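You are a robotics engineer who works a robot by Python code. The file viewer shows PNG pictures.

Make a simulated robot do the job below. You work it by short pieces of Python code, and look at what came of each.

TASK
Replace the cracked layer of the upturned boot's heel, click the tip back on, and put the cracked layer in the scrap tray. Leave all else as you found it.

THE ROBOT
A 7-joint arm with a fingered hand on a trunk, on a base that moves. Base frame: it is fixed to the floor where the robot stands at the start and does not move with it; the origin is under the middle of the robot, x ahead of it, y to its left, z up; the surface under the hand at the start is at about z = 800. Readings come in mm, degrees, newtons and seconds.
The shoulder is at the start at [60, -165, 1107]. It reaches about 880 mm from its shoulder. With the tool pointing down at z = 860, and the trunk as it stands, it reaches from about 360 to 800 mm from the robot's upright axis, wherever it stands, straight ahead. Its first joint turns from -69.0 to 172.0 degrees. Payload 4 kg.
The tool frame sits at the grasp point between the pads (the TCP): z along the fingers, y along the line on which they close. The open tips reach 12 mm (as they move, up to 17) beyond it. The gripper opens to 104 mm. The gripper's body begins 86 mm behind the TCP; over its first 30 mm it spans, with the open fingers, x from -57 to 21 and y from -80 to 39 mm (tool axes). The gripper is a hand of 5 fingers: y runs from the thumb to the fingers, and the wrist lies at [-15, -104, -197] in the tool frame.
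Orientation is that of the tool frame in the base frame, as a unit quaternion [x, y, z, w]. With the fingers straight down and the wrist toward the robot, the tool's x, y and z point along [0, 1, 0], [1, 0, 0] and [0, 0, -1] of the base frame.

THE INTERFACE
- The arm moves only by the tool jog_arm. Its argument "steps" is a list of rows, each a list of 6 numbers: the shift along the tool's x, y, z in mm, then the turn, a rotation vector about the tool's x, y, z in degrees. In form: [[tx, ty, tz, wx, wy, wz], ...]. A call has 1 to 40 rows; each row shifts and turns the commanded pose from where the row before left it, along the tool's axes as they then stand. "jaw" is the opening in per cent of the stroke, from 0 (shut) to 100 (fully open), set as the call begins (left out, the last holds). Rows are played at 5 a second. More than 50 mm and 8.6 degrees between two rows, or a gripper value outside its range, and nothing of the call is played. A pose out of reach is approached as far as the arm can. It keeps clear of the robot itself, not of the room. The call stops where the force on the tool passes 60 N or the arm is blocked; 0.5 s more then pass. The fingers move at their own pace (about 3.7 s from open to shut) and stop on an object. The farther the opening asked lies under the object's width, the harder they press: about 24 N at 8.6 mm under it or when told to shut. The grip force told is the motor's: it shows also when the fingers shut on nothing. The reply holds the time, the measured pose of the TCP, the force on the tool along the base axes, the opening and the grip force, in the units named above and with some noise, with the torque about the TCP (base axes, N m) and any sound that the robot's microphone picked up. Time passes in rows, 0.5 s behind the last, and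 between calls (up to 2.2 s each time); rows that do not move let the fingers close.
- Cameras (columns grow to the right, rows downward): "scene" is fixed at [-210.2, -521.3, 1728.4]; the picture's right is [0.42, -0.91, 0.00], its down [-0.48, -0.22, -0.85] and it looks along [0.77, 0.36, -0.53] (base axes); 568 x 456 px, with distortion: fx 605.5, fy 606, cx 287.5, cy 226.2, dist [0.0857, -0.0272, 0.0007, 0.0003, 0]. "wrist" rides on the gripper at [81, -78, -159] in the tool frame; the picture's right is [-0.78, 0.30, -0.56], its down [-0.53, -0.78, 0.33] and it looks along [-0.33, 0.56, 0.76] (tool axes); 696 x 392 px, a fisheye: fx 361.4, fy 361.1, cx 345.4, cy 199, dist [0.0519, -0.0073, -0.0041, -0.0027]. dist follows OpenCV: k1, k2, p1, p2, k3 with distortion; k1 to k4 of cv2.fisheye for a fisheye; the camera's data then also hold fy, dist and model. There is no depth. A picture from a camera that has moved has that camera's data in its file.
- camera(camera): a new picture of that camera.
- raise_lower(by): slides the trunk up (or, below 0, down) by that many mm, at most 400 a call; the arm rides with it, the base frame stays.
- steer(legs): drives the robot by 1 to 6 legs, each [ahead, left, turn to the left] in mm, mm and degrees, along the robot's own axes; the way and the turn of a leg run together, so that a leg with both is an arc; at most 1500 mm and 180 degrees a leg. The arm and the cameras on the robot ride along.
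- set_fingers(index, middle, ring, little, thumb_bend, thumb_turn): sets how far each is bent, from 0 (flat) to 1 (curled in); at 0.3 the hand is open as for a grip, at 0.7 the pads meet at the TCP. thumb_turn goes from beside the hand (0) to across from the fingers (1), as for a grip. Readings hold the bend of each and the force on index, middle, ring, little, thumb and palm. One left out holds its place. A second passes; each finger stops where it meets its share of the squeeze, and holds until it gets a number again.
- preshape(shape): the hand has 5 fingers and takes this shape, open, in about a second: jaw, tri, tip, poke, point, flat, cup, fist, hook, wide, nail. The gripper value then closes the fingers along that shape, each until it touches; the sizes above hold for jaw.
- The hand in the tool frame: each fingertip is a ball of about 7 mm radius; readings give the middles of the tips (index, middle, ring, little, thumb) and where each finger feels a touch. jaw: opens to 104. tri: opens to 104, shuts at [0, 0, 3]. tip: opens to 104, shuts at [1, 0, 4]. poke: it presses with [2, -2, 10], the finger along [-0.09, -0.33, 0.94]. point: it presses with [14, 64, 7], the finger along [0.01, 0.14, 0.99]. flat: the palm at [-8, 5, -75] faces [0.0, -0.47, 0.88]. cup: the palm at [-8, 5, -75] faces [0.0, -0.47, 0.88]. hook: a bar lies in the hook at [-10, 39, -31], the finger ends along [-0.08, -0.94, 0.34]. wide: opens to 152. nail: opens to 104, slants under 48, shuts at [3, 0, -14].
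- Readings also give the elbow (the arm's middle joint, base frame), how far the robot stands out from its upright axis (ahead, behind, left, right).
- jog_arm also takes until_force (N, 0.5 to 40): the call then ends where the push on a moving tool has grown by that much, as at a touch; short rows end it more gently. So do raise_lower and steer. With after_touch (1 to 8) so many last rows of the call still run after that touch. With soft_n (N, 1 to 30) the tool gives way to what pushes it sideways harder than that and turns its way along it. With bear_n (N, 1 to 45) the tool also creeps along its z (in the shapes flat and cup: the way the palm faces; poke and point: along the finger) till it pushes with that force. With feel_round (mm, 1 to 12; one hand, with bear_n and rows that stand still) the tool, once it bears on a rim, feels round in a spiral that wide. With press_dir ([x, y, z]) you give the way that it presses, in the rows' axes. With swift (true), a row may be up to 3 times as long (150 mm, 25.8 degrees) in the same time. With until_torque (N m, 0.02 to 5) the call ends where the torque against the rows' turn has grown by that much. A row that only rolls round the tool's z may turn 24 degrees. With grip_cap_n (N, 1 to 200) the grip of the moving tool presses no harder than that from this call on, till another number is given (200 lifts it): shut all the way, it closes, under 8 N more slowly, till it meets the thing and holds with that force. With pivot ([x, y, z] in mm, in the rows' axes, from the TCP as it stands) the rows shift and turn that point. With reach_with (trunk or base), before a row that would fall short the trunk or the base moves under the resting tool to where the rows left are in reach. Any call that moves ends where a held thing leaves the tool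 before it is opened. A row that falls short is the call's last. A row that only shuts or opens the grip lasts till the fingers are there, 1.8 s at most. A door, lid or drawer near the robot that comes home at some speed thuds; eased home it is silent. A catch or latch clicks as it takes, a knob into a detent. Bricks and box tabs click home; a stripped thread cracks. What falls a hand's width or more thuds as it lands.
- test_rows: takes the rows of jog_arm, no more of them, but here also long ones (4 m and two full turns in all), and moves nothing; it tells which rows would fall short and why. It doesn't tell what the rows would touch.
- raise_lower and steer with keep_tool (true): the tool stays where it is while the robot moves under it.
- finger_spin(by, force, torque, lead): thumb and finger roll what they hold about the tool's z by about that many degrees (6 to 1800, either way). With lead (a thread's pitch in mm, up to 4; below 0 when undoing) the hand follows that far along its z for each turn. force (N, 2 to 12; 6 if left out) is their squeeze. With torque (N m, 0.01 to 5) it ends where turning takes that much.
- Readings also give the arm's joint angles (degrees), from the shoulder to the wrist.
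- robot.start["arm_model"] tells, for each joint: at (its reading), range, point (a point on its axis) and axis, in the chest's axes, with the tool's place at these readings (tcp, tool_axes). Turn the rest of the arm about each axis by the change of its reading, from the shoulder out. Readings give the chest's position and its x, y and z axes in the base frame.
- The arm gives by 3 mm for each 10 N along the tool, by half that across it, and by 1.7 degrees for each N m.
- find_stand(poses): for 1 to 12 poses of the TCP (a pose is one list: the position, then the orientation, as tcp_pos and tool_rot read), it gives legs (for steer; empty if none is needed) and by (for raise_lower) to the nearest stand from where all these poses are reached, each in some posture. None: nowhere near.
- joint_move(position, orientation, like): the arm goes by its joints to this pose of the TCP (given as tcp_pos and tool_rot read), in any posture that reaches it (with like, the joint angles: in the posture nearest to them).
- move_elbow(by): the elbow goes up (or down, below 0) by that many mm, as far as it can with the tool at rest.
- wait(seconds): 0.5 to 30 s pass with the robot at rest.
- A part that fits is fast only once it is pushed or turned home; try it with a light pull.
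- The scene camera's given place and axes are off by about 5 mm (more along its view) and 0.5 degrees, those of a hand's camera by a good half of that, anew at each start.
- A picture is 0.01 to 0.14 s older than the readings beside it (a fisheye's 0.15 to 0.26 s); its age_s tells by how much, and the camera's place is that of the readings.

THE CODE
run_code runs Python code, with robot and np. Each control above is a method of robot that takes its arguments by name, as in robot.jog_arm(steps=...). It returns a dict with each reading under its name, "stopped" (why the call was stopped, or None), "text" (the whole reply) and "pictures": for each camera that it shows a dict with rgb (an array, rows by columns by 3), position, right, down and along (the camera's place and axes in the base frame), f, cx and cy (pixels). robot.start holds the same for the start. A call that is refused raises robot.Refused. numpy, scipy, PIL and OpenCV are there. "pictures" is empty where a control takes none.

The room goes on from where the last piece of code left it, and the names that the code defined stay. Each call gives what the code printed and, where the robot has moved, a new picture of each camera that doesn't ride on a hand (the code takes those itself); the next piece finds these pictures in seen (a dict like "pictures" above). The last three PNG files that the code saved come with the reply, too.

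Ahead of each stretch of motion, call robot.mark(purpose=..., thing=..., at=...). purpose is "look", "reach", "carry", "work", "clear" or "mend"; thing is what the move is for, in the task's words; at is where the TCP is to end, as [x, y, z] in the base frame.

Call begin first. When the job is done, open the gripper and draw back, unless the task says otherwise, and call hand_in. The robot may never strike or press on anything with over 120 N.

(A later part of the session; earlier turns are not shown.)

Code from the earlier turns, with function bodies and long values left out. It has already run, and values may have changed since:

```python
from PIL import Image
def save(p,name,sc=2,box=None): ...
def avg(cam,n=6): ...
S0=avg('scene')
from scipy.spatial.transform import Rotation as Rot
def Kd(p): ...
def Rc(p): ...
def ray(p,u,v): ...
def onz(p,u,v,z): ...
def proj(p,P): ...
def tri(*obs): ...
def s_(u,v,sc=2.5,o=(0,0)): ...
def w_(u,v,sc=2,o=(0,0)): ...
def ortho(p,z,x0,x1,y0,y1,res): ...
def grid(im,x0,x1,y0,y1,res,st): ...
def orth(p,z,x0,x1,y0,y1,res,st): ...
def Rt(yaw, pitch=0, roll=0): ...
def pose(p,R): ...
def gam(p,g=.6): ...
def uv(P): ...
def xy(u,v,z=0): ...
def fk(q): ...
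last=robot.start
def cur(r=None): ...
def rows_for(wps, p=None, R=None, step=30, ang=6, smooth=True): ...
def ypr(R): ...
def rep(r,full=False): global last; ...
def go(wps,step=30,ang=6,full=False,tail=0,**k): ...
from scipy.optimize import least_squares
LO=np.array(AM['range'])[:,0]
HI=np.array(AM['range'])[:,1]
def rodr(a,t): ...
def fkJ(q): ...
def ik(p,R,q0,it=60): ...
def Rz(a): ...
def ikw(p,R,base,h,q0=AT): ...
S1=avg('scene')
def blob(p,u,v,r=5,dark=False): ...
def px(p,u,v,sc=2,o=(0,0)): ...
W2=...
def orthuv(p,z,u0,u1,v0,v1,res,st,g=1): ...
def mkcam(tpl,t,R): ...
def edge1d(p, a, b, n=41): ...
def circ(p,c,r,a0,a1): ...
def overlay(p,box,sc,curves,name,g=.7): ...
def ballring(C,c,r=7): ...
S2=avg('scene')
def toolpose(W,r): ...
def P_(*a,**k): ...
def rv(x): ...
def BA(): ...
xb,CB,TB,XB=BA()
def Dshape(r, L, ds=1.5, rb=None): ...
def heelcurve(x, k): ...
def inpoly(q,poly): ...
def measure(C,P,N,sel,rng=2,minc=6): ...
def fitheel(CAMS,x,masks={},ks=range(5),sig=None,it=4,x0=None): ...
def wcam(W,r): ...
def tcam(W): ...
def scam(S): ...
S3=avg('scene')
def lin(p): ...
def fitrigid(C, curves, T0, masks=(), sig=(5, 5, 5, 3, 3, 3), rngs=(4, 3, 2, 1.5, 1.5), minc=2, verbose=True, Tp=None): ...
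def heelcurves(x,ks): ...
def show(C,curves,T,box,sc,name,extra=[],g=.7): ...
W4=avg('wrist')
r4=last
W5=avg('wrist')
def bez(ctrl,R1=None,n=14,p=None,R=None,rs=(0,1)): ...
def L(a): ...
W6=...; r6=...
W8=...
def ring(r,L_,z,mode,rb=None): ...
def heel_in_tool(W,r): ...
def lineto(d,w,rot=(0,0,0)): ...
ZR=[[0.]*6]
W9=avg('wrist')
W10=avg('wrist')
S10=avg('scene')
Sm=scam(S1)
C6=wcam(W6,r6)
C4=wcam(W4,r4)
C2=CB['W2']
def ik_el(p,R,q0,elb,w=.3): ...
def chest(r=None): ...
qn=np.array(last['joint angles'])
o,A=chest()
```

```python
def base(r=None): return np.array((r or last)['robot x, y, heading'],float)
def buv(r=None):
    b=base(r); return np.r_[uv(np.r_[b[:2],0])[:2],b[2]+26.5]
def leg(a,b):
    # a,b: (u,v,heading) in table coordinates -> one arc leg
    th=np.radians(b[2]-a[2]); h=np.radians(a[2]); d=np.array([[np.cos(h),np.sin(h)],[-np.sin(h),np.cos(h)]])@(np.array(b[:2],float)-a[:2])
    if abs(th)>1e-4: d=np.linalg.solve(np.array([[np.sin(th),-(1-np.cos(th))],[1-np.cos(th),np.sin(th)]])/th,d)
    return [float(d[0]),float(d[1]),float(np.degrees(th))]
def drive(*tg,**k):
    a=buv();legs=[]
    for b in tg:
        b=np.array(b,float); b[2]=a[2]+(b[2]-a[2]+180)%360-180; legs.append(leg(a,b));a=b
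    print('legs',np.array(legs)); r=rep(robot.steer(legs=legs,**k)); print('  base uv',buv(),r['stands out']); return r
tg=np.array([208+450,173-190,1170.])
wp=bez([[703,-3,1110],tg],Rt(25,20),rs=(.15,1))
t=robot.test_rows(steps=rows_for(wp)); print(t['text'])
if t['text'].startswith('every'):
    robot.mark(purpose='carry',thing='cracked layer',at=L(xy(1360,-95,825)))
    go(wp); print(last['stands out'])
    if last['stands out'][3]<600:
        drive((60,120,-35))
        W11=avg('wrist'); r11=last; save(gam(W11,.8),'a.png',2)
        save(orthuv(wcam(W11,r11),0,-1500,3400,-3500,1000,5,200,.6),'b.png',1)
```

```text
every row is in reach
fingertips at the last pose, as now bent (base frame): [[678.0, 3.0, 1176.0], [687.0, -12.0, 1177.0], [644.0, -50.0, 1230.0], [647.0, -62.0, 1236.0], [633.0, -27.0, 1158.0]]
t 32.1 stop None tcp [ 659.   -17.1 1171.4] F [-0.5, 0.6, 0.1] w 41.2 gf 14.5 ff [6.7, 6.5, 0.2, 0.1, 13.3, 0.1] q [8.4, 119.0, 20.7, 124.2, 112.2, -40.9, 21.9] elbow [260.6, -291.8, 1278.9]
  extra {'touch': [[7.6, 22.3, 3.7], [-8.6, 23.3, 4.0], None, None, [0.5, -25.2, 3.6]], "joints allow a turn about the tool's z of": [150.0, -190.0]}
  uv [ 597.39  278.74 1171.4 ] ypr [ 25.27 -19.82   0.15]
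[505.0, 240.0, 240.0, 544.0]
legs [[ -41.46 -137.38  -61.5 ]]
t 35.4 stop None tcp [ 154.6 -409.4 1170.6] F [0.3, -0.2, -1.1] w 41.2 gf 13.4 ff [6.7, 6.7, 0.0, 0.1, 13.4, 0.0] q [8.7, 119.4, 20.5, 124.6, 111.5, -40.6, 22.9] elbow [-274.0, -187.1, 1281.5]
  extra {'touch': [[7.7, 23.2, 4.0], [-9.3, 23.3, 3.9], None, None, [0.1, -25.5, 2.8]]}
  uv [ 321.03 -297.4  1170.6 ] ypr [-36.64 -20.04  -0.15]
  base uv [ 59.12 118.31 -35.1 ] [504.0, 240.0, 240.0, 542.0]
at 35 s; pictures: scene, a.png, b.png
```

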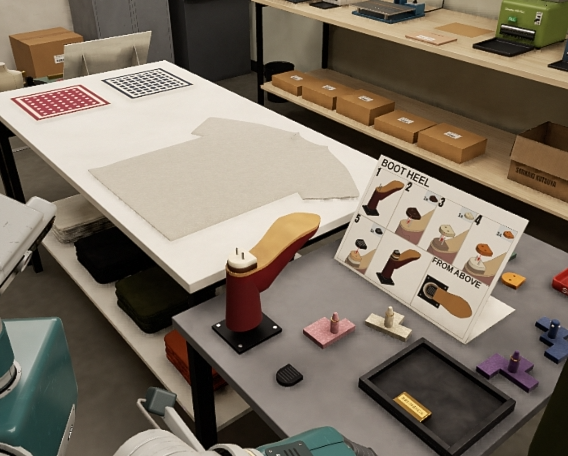

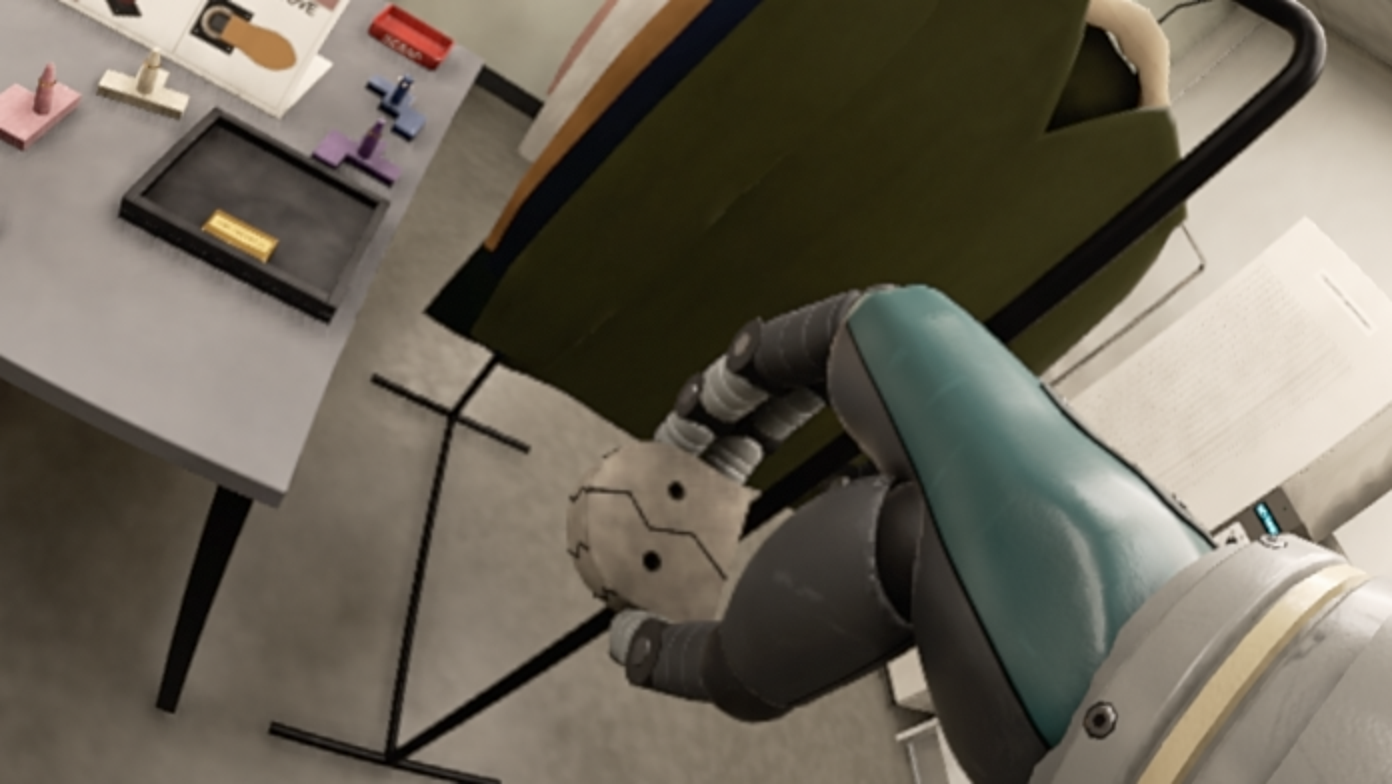

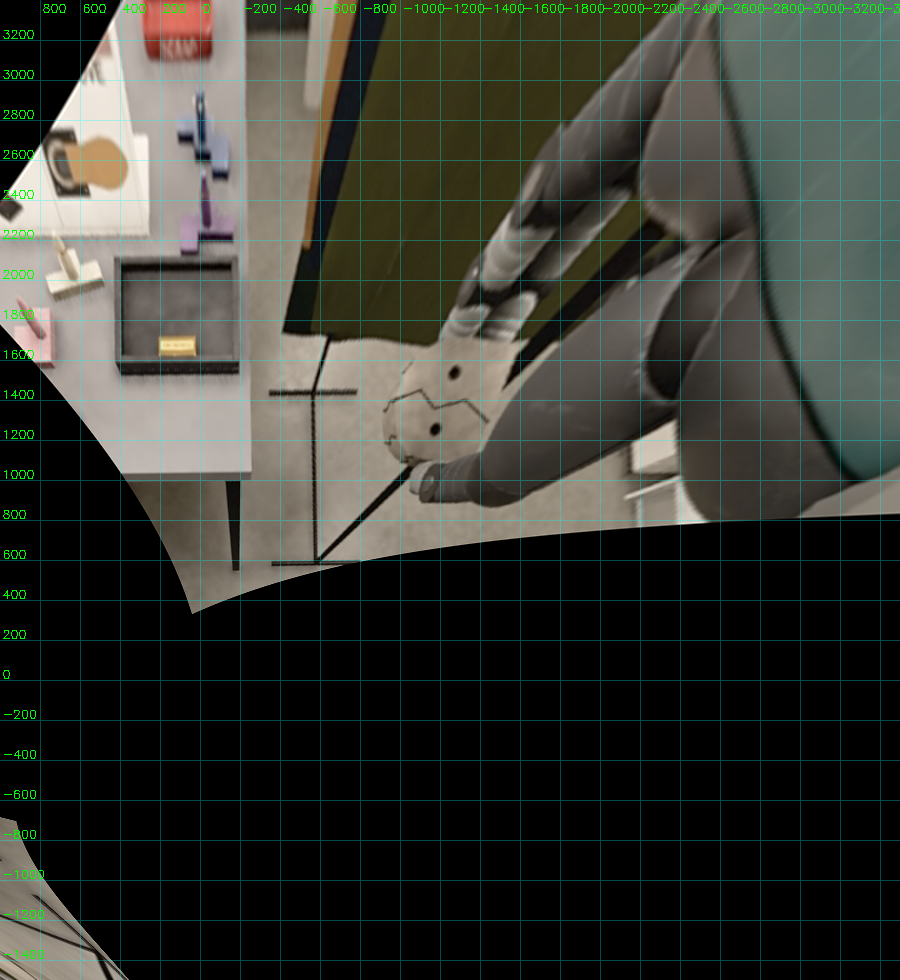

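```python
drive((205,-120,-85))
W12=avg('wrist'); r12=last; save(gam(W12,.8),'a.png',2)
save(orthuv(wcam(W12,r12),0,-1500,3400,-3500,1000,5,200,.6),'b.png',1)
S12=avg('scene'); save(gam(S12,.9),'c.png',20,(220,232,265,282))
```

```text
legs [[288.34   7.66 -49.9 ]]
t 38.1 stop None tcp [-206.2 -554.4 1170.6] F [0.2, -0.4, -0.3] w 41.1 gf 14.1 ff [6.5, 6.2, 0.0, 0.1, 12.9, 0.1] q [8.9, 119.3, 20.4, 124.6, 111.5, -40.7, 22.9] elbow [-315.8, -85.5, 1280.6]
  extra {'touch': [[8.1, 22.2, 4.3], [-9.0, 23.0, 4.6], None, None, [0.5, -25.6, 3.0]]}
  uv [  62.84 -588.16 1170.6 ] ypr [-86.14 -20.05  -0.1 ]
  base uv [ 206.07 -119.73  -84.7 ] [503.0, 240.0, 240.0, 543.0]
at 38 s; pictures: scene, a.png, b.png, c.png
```

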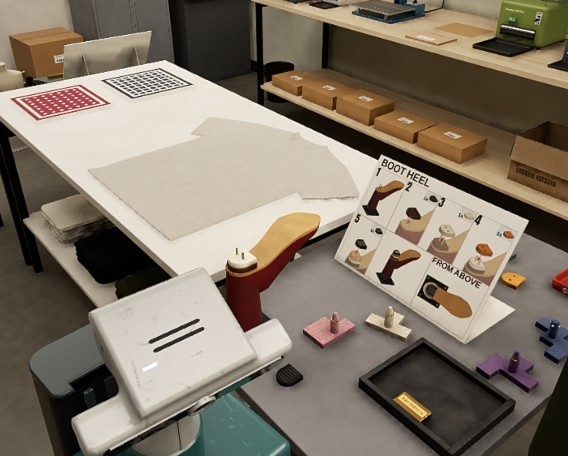

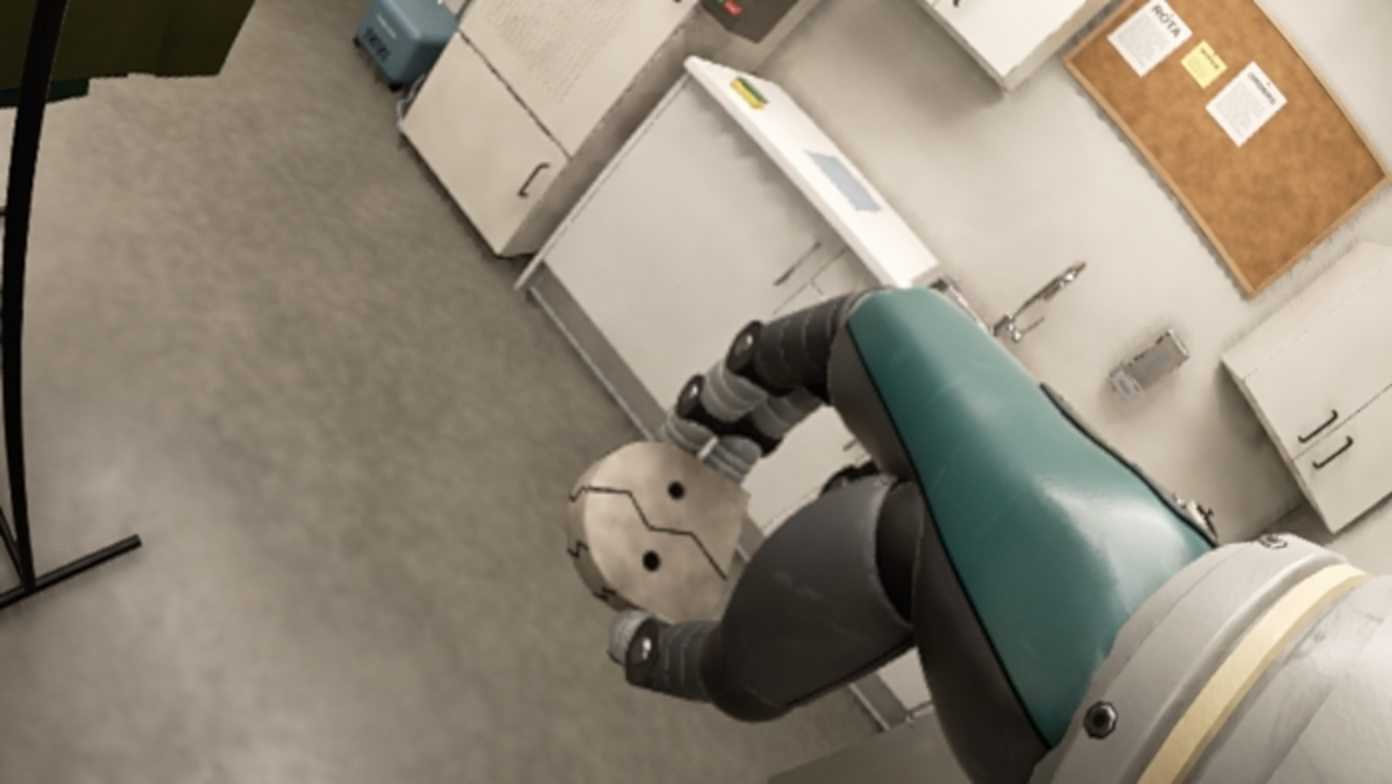

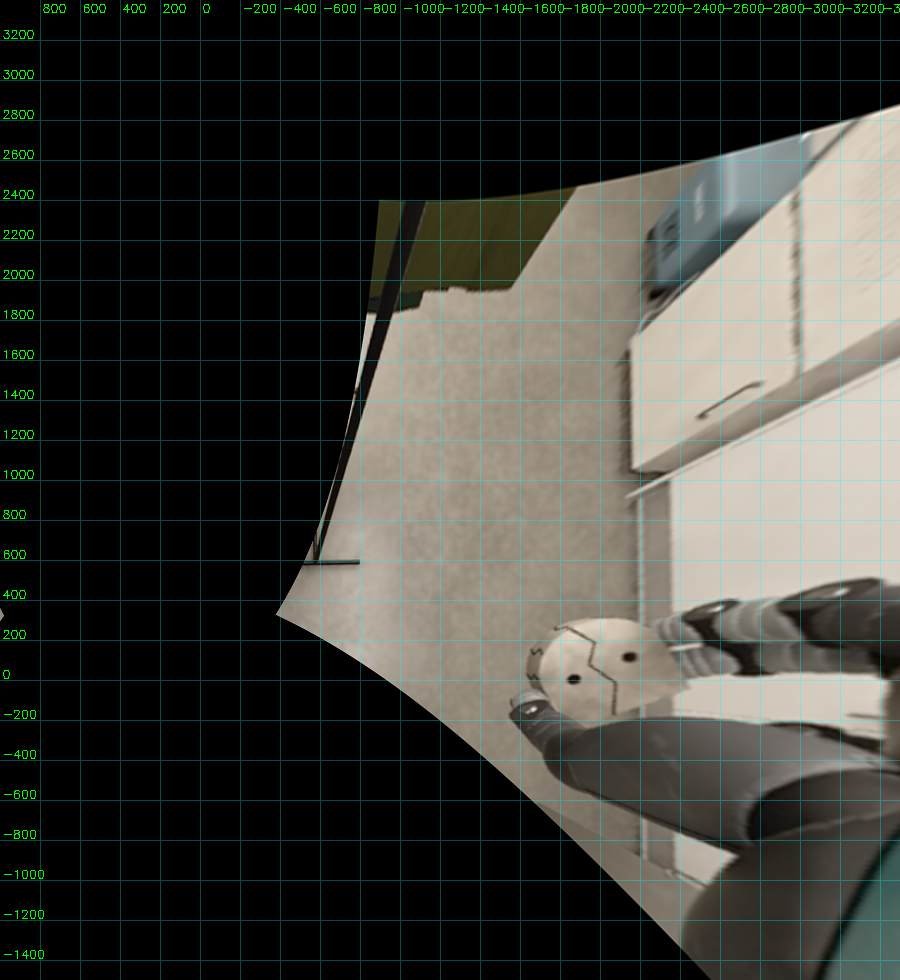

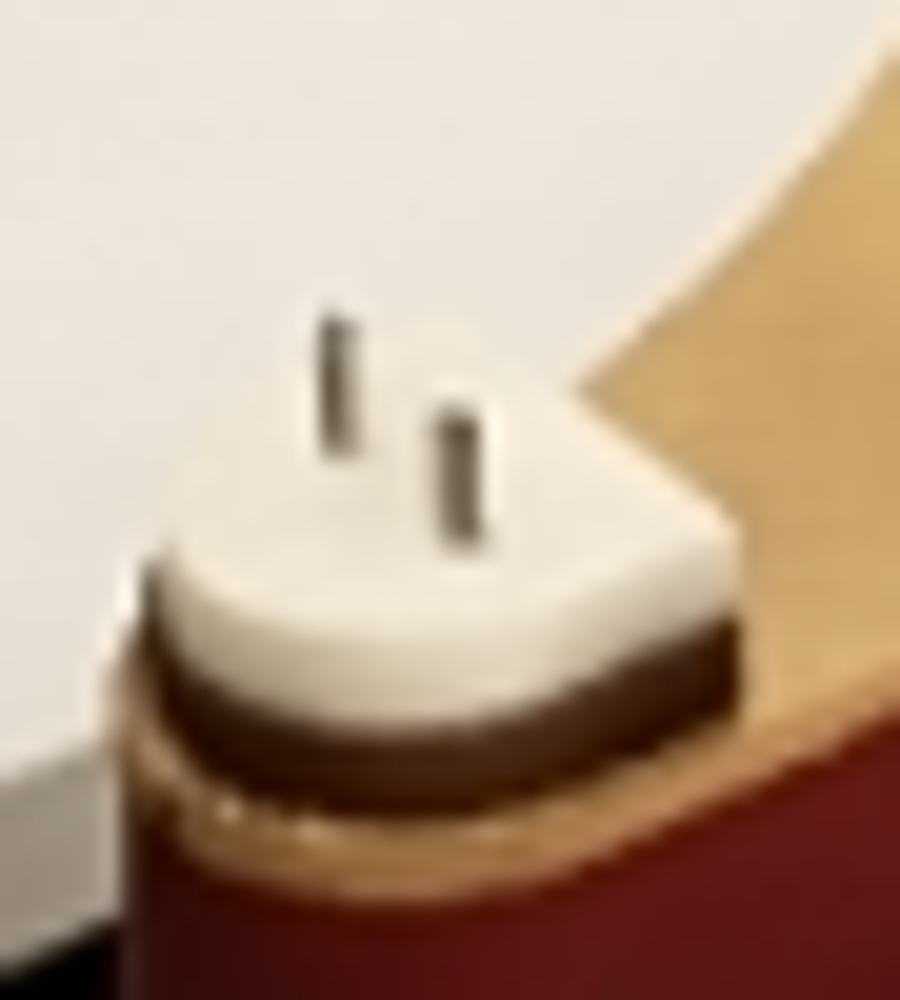

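```python
C=wcam(W12,r12); print(uv(C['position']))
for a in [(772,778),(930,717),(1295,508),(1330,530),(1391,545),(1391,470),(1225,357),(1391,590)]:
    o,r=ray(*px(C,*a)); d=uv(r); print(a,np.degrees(np.arctan2(d[1],d[0])).round(1),np.degrees(np.arcsin(d[2])).round(1))
save(gam(W12,.8),'a.png',4,(360,200,696,392))
ims=[np.array(Image.fromarray(gam(W,.6).astype(np.uint8)).crop((0,0,30,24)).resize((300,240),Image.BICUBIC)) for W in (W2,W10,W5,W8,W4,W9)]
Image.fromarray(np.hstack(ims)).save('b.png')
```

```text
[  68.96 -434.87 1295.31]
(772, 778) -118.6 -42.0
(930, 717) -118.9 -29.3
(1295, 508) -118.5 1.4
(1330, 530) -121.2 2.8
(1391, 545) -124.5 6.0
(1391, 470) -120.3 8.6
(1225, 357) -106.8 3.1
(1391, 590) -127.1 4.5
at 38 s; pictures: a.png, b.png
```

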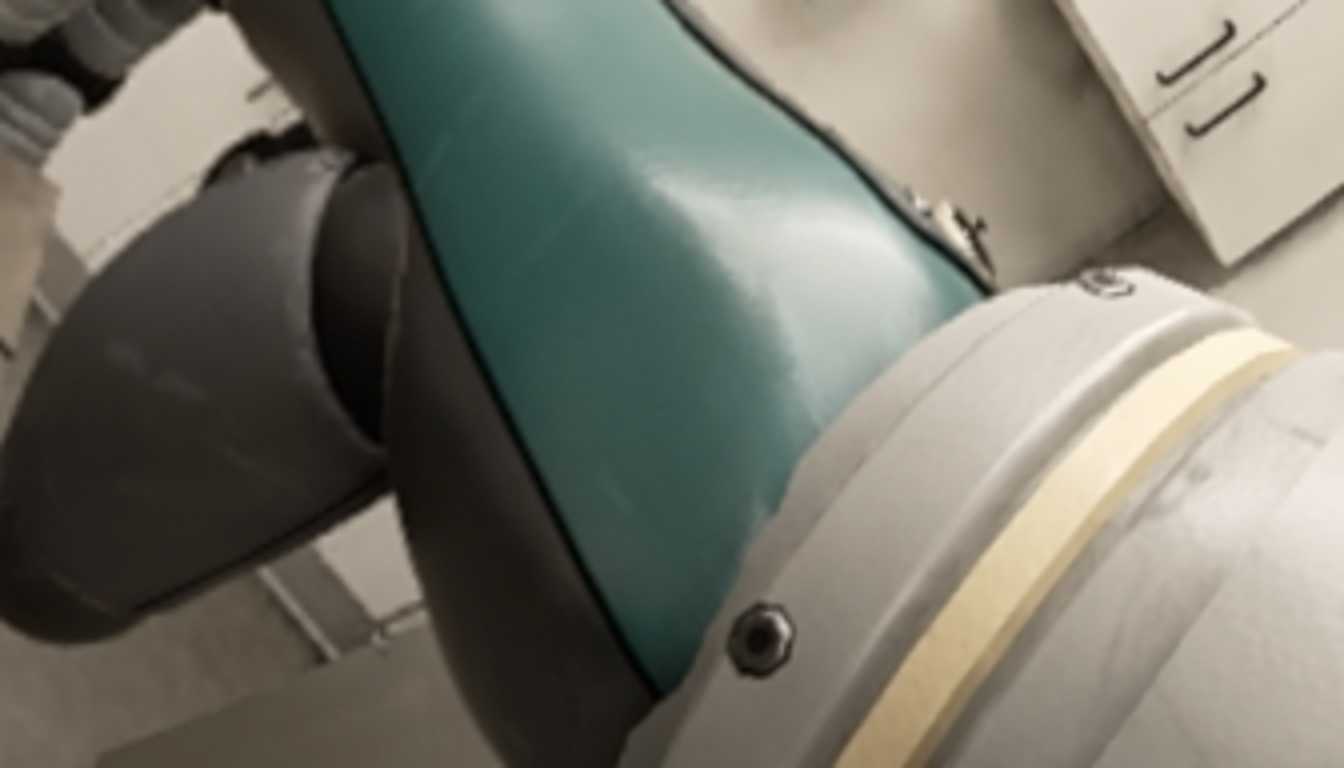

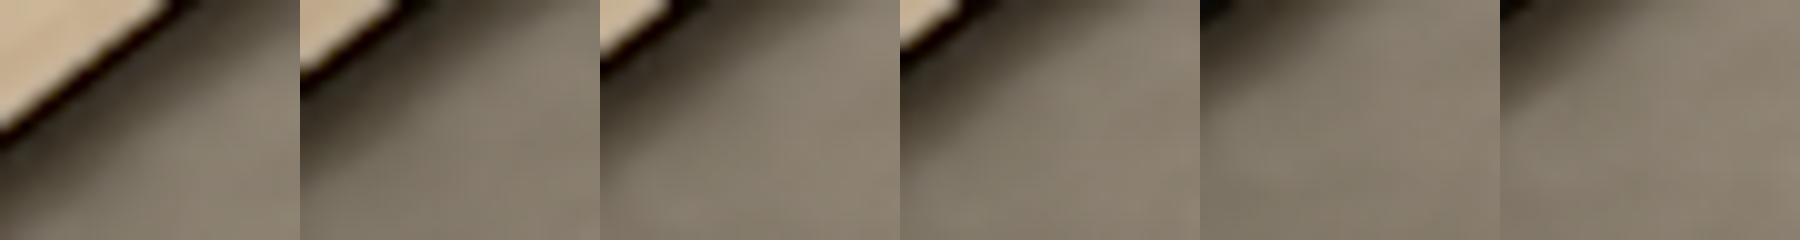

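```python
drive((200,-840,-90),(700,-1340,0),(1300,-1330,10))
W13=avg('wrist'); r13=last; save(gam(W13,.8),'a.png',2)
save(orthuv(wcam(W13,r13),0,500,3600,-3000,1000,4,200,.6),'b.png',1)
```

```text
legs [[719.48 -39.38  -5.3 ]
 [785.4    0.    90.  ]
 [599.35 -42.39  10.  ]]
t 50.7 stop None tcp [  931.3 -2108.9  1172.6] F [0.1, 0.2, 0.2] w 41.1 gf 13.7 ff [6.5, 6.3, 0.0, 0.0, 13.0, 0.1] q [8.9, 119.3, 20.4, 124.7, 111.5, -40.8, 22.9] elbow [472.2, -2250.9, 1281.0]
  extra {'touch': [[8.3, 22.9, 4.2], [-8.1, 22.7, 3.8], None, None, [-0.2, -24.8, 2.6]], 'cut short': 'leg 2'}
  uv [ 1774.44 -1471.78  1172.6 ] ypr [  8.16 -20.16  -0.05]
  base uv [ 1297.52 -1358.81     9.9 ] [503.0, 240.0, 240.0, 543.0]
at 51 s; pictures: scene, a.png, b.png
```

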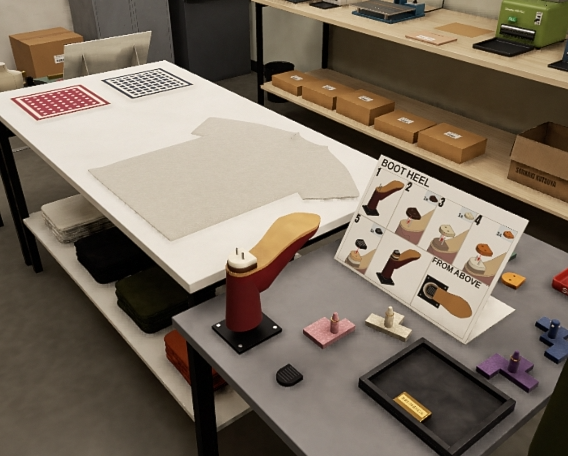

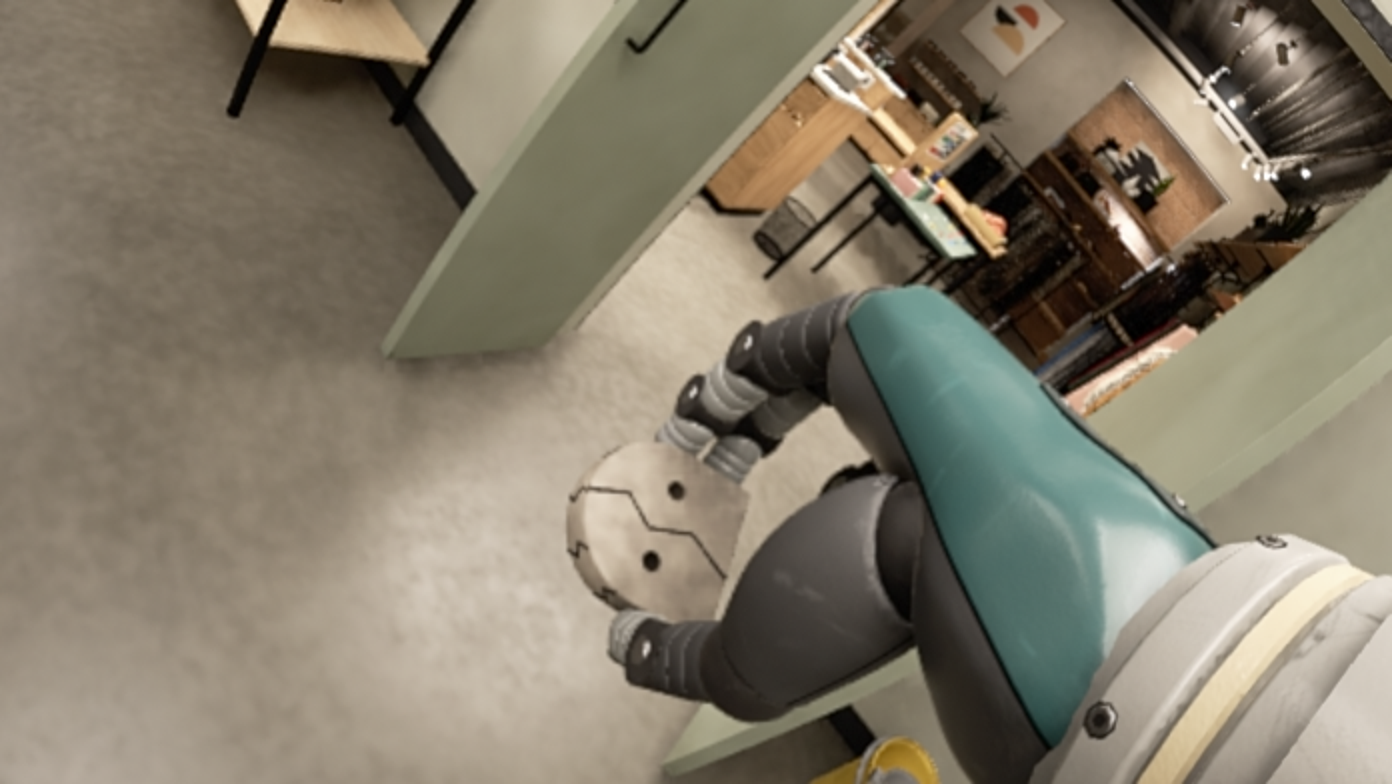

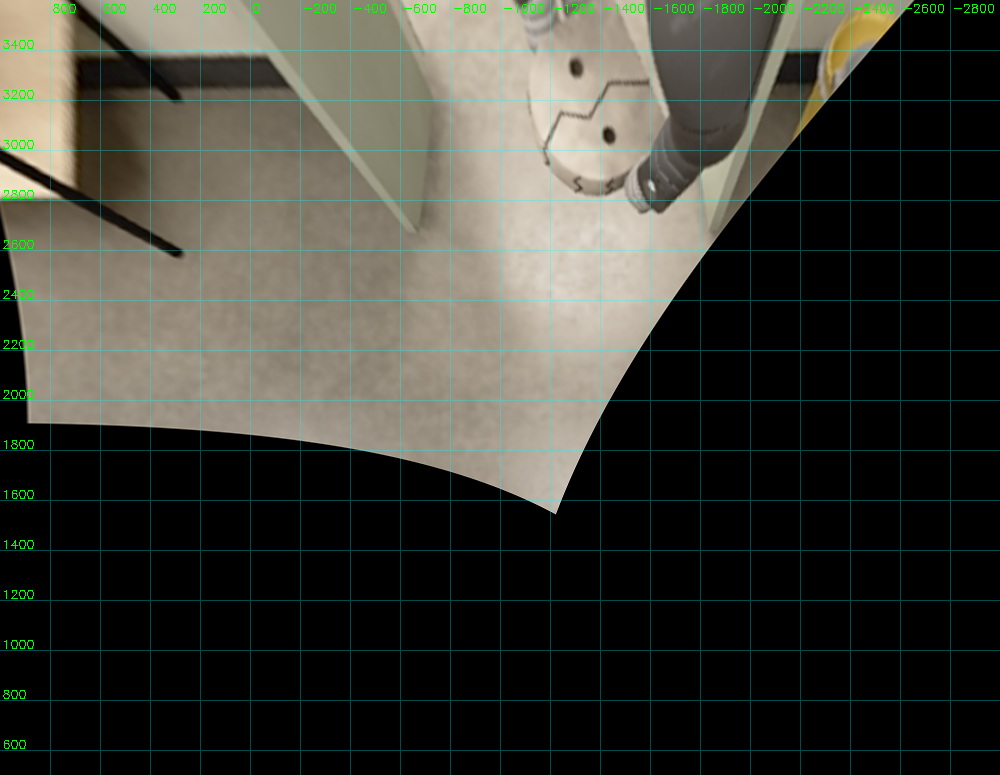

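```python
print(r13['text'])
```

```text
time_s: 50.7
tcp_pos: [931.3, -2108.9, 1172.6]
tool_rot: [0.645, 0.744, 0.132, 0.115]
wrist_force: [0.1, 0.2, 0.2]
ft_torque: [-0.01, -0.03, -0.01]
width: 41.1
gripper_force: 13.7
shape: tri
bend: [0.54, 0.54, 1.0, 1.0, 0.55, 1.0]
finger forces: [6.5, 6.3, 0.0, 0.0, 13.0, 0.1]
fingertips: [[9.0, 27.3, 4.2], [-9.1, 26.7, 4.0], [-24.5, -3.8, -65.4], [-37.3, -5.0, -70.8], [-0.2, -30.6, 3.2]]
touch: [[8.3, 22.9, 4.2], [-8.1, 22.7, 3.8], -, -, [-0.2, -24.8, 2.6]]
joint angles: [8.9, 119.3, 20.4, 124.7, 111.5, -40.8, 22.9]
elbow: [472.2, -2250.9, 1281.0]
trunk travel left (down, up): [-601.0, 309.0]
robot x, y, heading: [554.9, -1795.0, -16.6]
stands out: [503.0, 240.0, 240.0, 543.0]
chest position: [552.4, -1803.3, 1105.9]
chest axes: [[0.9579, -0.2872, -0.0006], [0.2872, 0.9579, 0.0032], [-0.0004, -0.0032, 1.0]]
cut short: leg 2
at 51 s; pictures: none, as the robot has not moved
```

```python
def Ruv(yaw,pitch=0,roll=0): return Rt(yaw-26.5,pitch,roll)
def b2xy(b): return [*xy(b[0],b[1])[:2],b[2]-26.5]
qn=np.array(last['joint angles'])
for b in ([1780,-170,180],[1780,-100,200],[1780,0,210],[1770,50,215],[1770,100,225],[1750,0,225]):
    out=[]
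    for p,R in ((xy(1360,-95,825),Ruv(b[2]+35)),(xy(1259,46,900),Ruv(276.5)),(xy(1259,46,812),Ruv(276.5)),(xy(1259,46,812),Ruv(186.5))):
        q,e,m,ps=ikw(p,R,b2xy(b),1107,qn); out.append((round(e),round(m),uv(ps[3]).round().tolist()))
    print(b,out)
def simpath(a,*tg):
    a=np.array(a,float);out=[]
    for b in tg:
        b=np.array(b,float);l=leg(a,b);p=a.copy()
        for i in range(40):
            h=np.radians(p[2]+l[2]/80);p=p+np.r_[np.array([[np.cos(h),-np.sin(h)],[np.sin(h),np.cos(h)]])@l[:2],l[2]]/40;out.append(p)
        a=b
    return np.array(out)
P=simpath(buv(),(1890,-850,90),(1890,-250,100),(1780,0,210))
for n,o in [('foot',(1430,-800)),('garment',(1400,-920)),('pole',(1440,-570)),('table',(1475,-210))]: print(n,np.linalg.norm(P[:,:2]-o,axis=1).min())
print(P[:,0].max(),P[:,1].min(),P[:,1].max())
```

```text
[1780, -170, 180] [(0, 8, [1495.0, 214.0, 1231.0]), (0, 5, [1518.0, 247.0, 1205.0]), (32, 0, [1492.0, 229.0, 1193.0]), (0, 11, [1525.0, 243.0, 1225.0])]
[1780, -100, 200] [(0, 7, [1435.0, 252.0, 1218.0]), (0, 28, [1495.0, 316.0, 1172.0]), (0, 16, [1467.0, 299.0, 1168.0]), (0, 16, [1492.0, 314.0, 1174.0])]
[1780, 0, 210] [(0, 9, [1362.0, 251.0, 1228.0]), (0, 35, [1446.0, 380.0, 1155.0]), (0, 38, [1458.0, 376.0, 1010.0]), (0, 12, [1403.0, 329.0, 1197.0])]
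[1770, 50, 215] [(0, 10, [1327.0, 246.0, 1230.0]), (0, 31, [1415.0, 410.0, 1067.0]), (0, 33, [1419.0, 407.0, 1038.0]), (0, 10, [1356.0, 325.0, 1207.0])]
[1770, 100, 225] [(0, 13, [1305.0, 253.0, 1224.0]), (0, 28, [1388.0, 420.0, 1164.0]), (0, 30, [1371.0, 410.0, 1132.0]), (0, 9, [1328.0, 339.0, 1185.0])]
[1750, 0, 225] [(0, 2, [1350.0, 307.0, 1144.0]), (0, 25, [1448.0, 374.0, 1169.0]), (0, 28, [1420.0, 360.0, 1160.0]), (0, 2, [1395.0, 337.0, 1188.0])]
foot 459.924862294693
garment 406.653884281033
pole 463.0760260774989
table 370.3088424673704
1914.166045250417 -1358.217251893689 0.02399816698833246
at 51 s; pictures: none, as the robot has not moved
```

```python
drive((1890,-850,90),(1890,-250,100),(1790,0,205)); print(last['text'].split('\n')[-1])
W14=avg('wrist'); r14=last; S14=avg('scene'); save(gam(W14,.8),'a.png',2)
save(orthuv(wcam(W14,r14),810,950,1650,-350,500,.8,50,.8),'b.png',1)
```

```text
legs [[ 837.25 -137.02   80.1 ]
 [ 598.48  -52.36   10.  ]
 [ 235.77 -202.79  105.  ]]
t 63.7 stop None tcp [1158.8 -587.1 1171.2] F [0.0, -0.2, -0.7] w 40.9 gf 14.6 ff [6.8, 5.9, 0.1, 0.1, 12.8, 0.0] q [8.9, 119.4, 20.4, 124.6, 111.5, -40.7, 22.9] elbow [1567.1, -331.3, 1280.8]
  extra {'touch': [[8.6, 22.8, 4.5], [-8.0, 22.9, 4.3], None, None, [1.1, -25.1, 3.1]], 'cut short': 'leg 1, 3'}
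  uv [1299.01   -8.36 1171.2 ] ypr [-157.2   -20.     -0.13]
  base uv [1786.18    8.03  204.4 ] [503.0, 240.0, 240.0, 543.0]
cut short: leg 1, 3
at 64 s; pictures: scene, a.png, b.png
```

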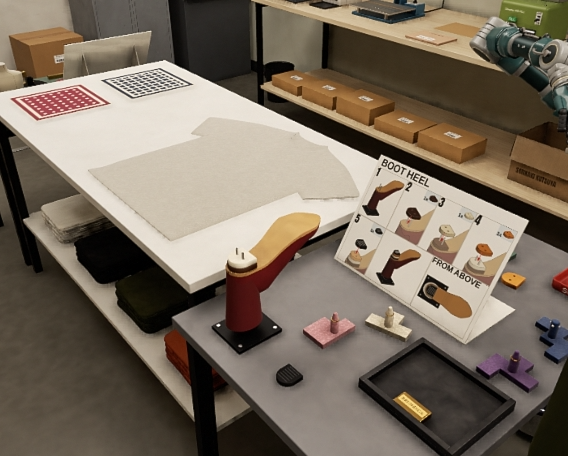

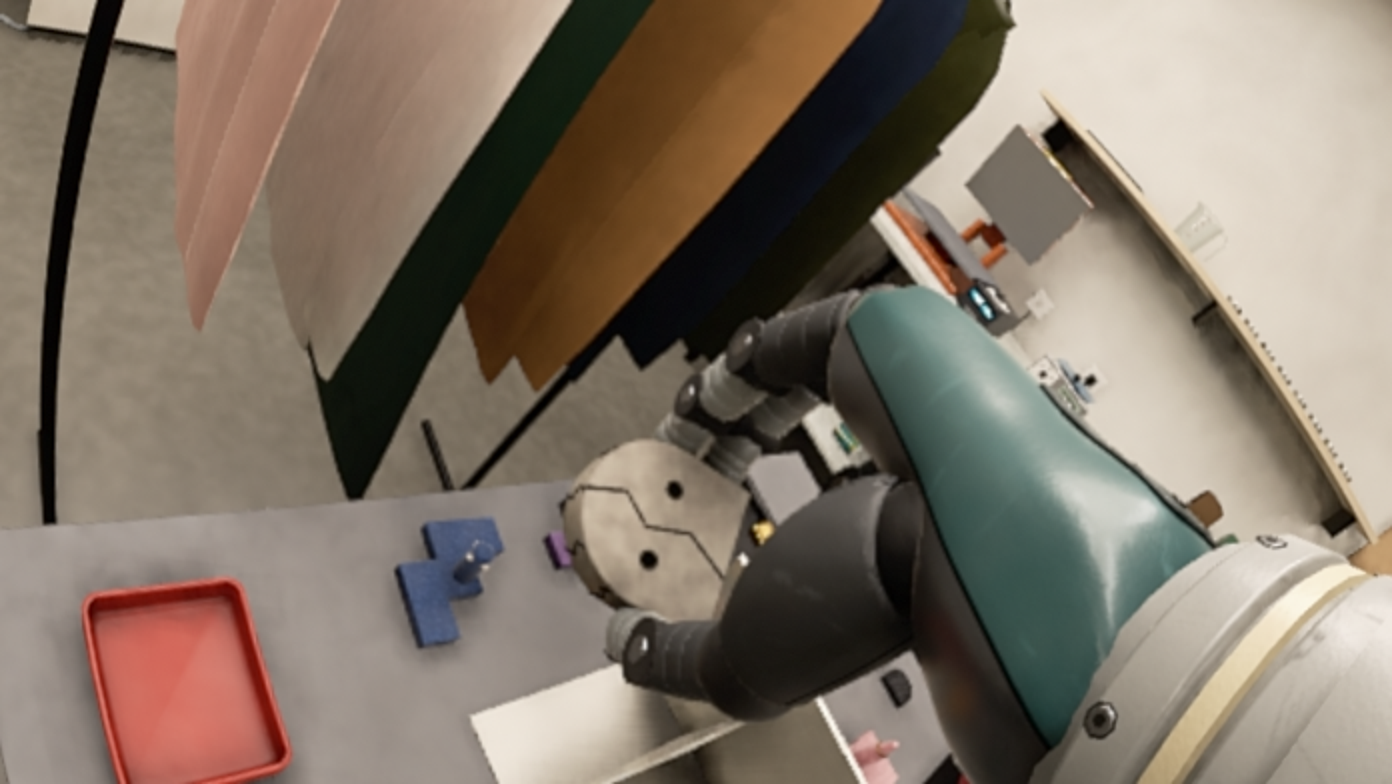

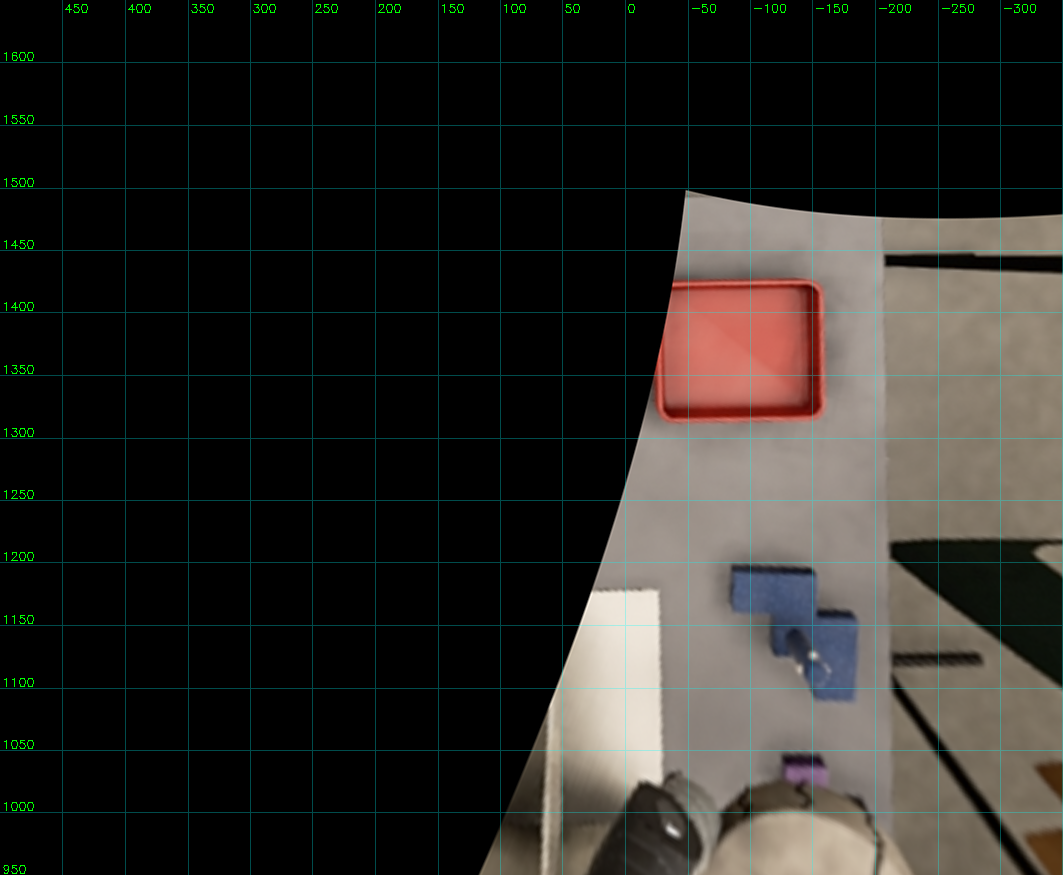

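```python
C=wcam(W14,r14); print([uv(onz(*px(C,*a),825)).round() for a in [(85,597),(238,578),(291,762)]])
wp=bez([xy(1365,-80,1050),xy(1370,-88,950),xy(1370,-88,890)],Ruv(268),rs=(0,.9))+[(xy(1370,-88,830),Ruv(268))]
t=robot.test_rows(steps=rows_for(wp+[(xy(1370,-88,810),Ruv(268)),(xy(1370,-88,900),Ruv(268)),(xy(1275,46,900),Ruv(276)),(xy(1275,46,810),Ruv(276))])); print(t['text'])
if t['text'].startswith('every'):
    robot.mark(purpose='carry',thing='cracked layer',at=L(xy(1370,-88,815)))
    go(wp,step=30)
    W15=avg('wrist'); r15=last; save(gam(W15,.8),'a.png',2)
```

```text
[array([1424., -149.,  825.]), array([1320., -152.,  825.]), array([1319.,  -27.,  825.])]
every row is in reach
fingertips at the last pose, as now bent (base frame): [[1159.0, -556.0, 806.0], [1143.0, -550.0, 806.0], [1138.0, -515.0, 875.0], [1127.0, -510.0, 881.0], [1172.0, -500.0, 807.0]]
t 67.5 stop None tcp [1185.  -688.1  830.1] F [0.7, -0.5, -0.3] w 41.0 gf 13.9 ff [7.1, 5.9, 0.0, 0.0, 12.7, 0.1] q [-53.8, 135.5, 28.4, 126.0, 84.4, -11.6, 10.4] elbow [1349.2, -381.0, 1239.6]
  extra {'touch': [[7.4, 24.0, 4.3], [-7.7, 23.3, 4.0], None, None, [1.2, -25.2, 3.4]], "joints allow a turn about the tool's z of": [0.0, 0.0]}
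  uv [1367.53  -87.06  830.1 ] ypr [-118.35   -0.22    0.06]
at 68 s; pictures: scene, a.png
```

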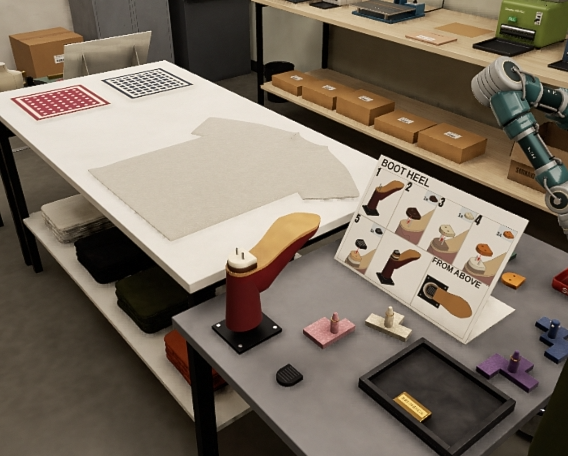

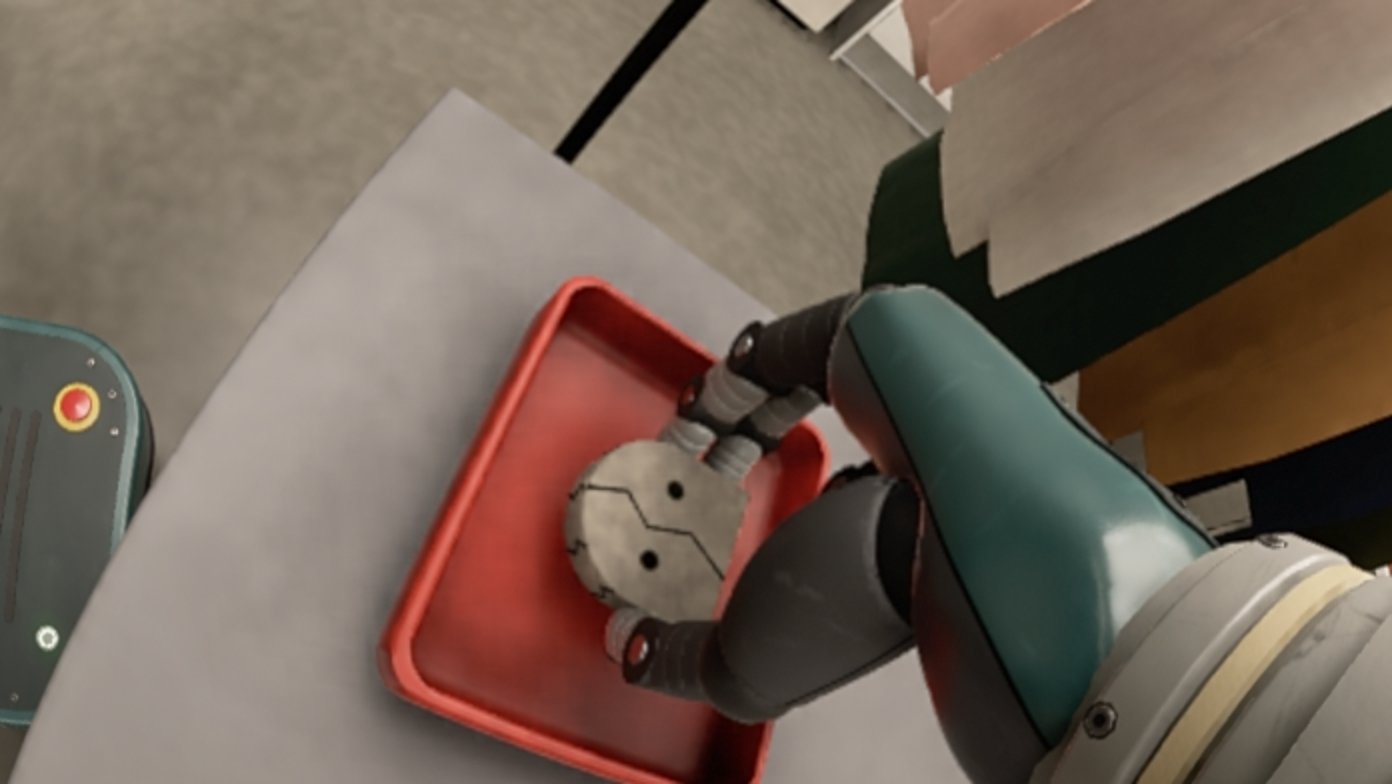

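```python
rep(robot.jog_arm(steps=[[0,0,2.5,0,0,0]]*9,until_force=2.5))
if last['tcp_pos'][2]<820:
    robot.mark(purpose='clear',thing='cracked layer',at=L(xy(1368,-87,880)))
    rep(robot.jog_arm(steps=ZR,jaw=58))
W16=avg('wrist'); r16=last; save(gam(W16,.8),'a.png',2)
C=wcam(W14,r14); print('card top',[uv(onz(*px(C,*a),1057)).round() for a in [(817,700),(858,780)]],'foot',uv(onz(*px(C,471,716),802)),uv(onz(*px(CB['S'],1288,774,2.5),802)))
print('tip',uv(onz(*px(C,897,686),808)))
save(gam(W14,.8),'b.png',4,(220,290,500,392))
save(gam(S2,.7),'c.png',8,(215,150,340,280))
```

```text
t 69.5 stop stopped in row 7: the force on the tool changed by as much as was asked; the commanded pose now lies on the row's line, as far along as the tool got tcp [1185.  -690.   814.6] F [0.5, 0.2, 0.7] w 40.8 gf 14.0 ff [8.0, 6.0, 0.0, 0.0, 13.5, 0.1] q [-57.4, 134.6, 30.2, 125.4, 77.4, -12.3, 15.4] elbow [1343.9, -381.4, 1225.5]
  extra {'touch': [[7.4, 22.5, 4.5], [-7.9, 22.5, 3.5], None, None, [0.7, -25.8, 3.4]], "joints allow a turn about the tool's z of": [0.0, 0.0], 'stopped in row 7': "the force on the tool changed by as much as was asked; the commanded pose now lies on the row's line, as far along as the tool got"}
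  uv [1368.37  -88.76  814.6 ] ypr [-118.35   -0.22    0.06]
t 71.0 stop None tcp [1185.  -690.4  814.6] F [-0.1, 0.0, -0.5] w 63.4 gf 0.0 ff [0.0, 0.3, 0.1, 0.2, 0.0, 0.1] q [-57.5, 134.5, 30.3, 125.4, 77.1, -12.4, 15.7] elbow [1343.9, -381.4, 1225.5]
  extra {'mean force': [0.24, 0.19, 0.38], "joints allow a turn about the tool's z of": [0.0, 0.0]}
  uv [1368.55  -89.12  814.6 ] ypr [-118.35   -0.22    0.06]
card top [array([1124.,   61., 1057.]), array([1125.,  109., 1057.])] foot [1172.36  -26.7   802.  ] [1169.3   -24.72  802.  ]
tip [626.01 127.2  808.  ]
at 71 s; pictures: scene, a.png, b.png, c.png
```

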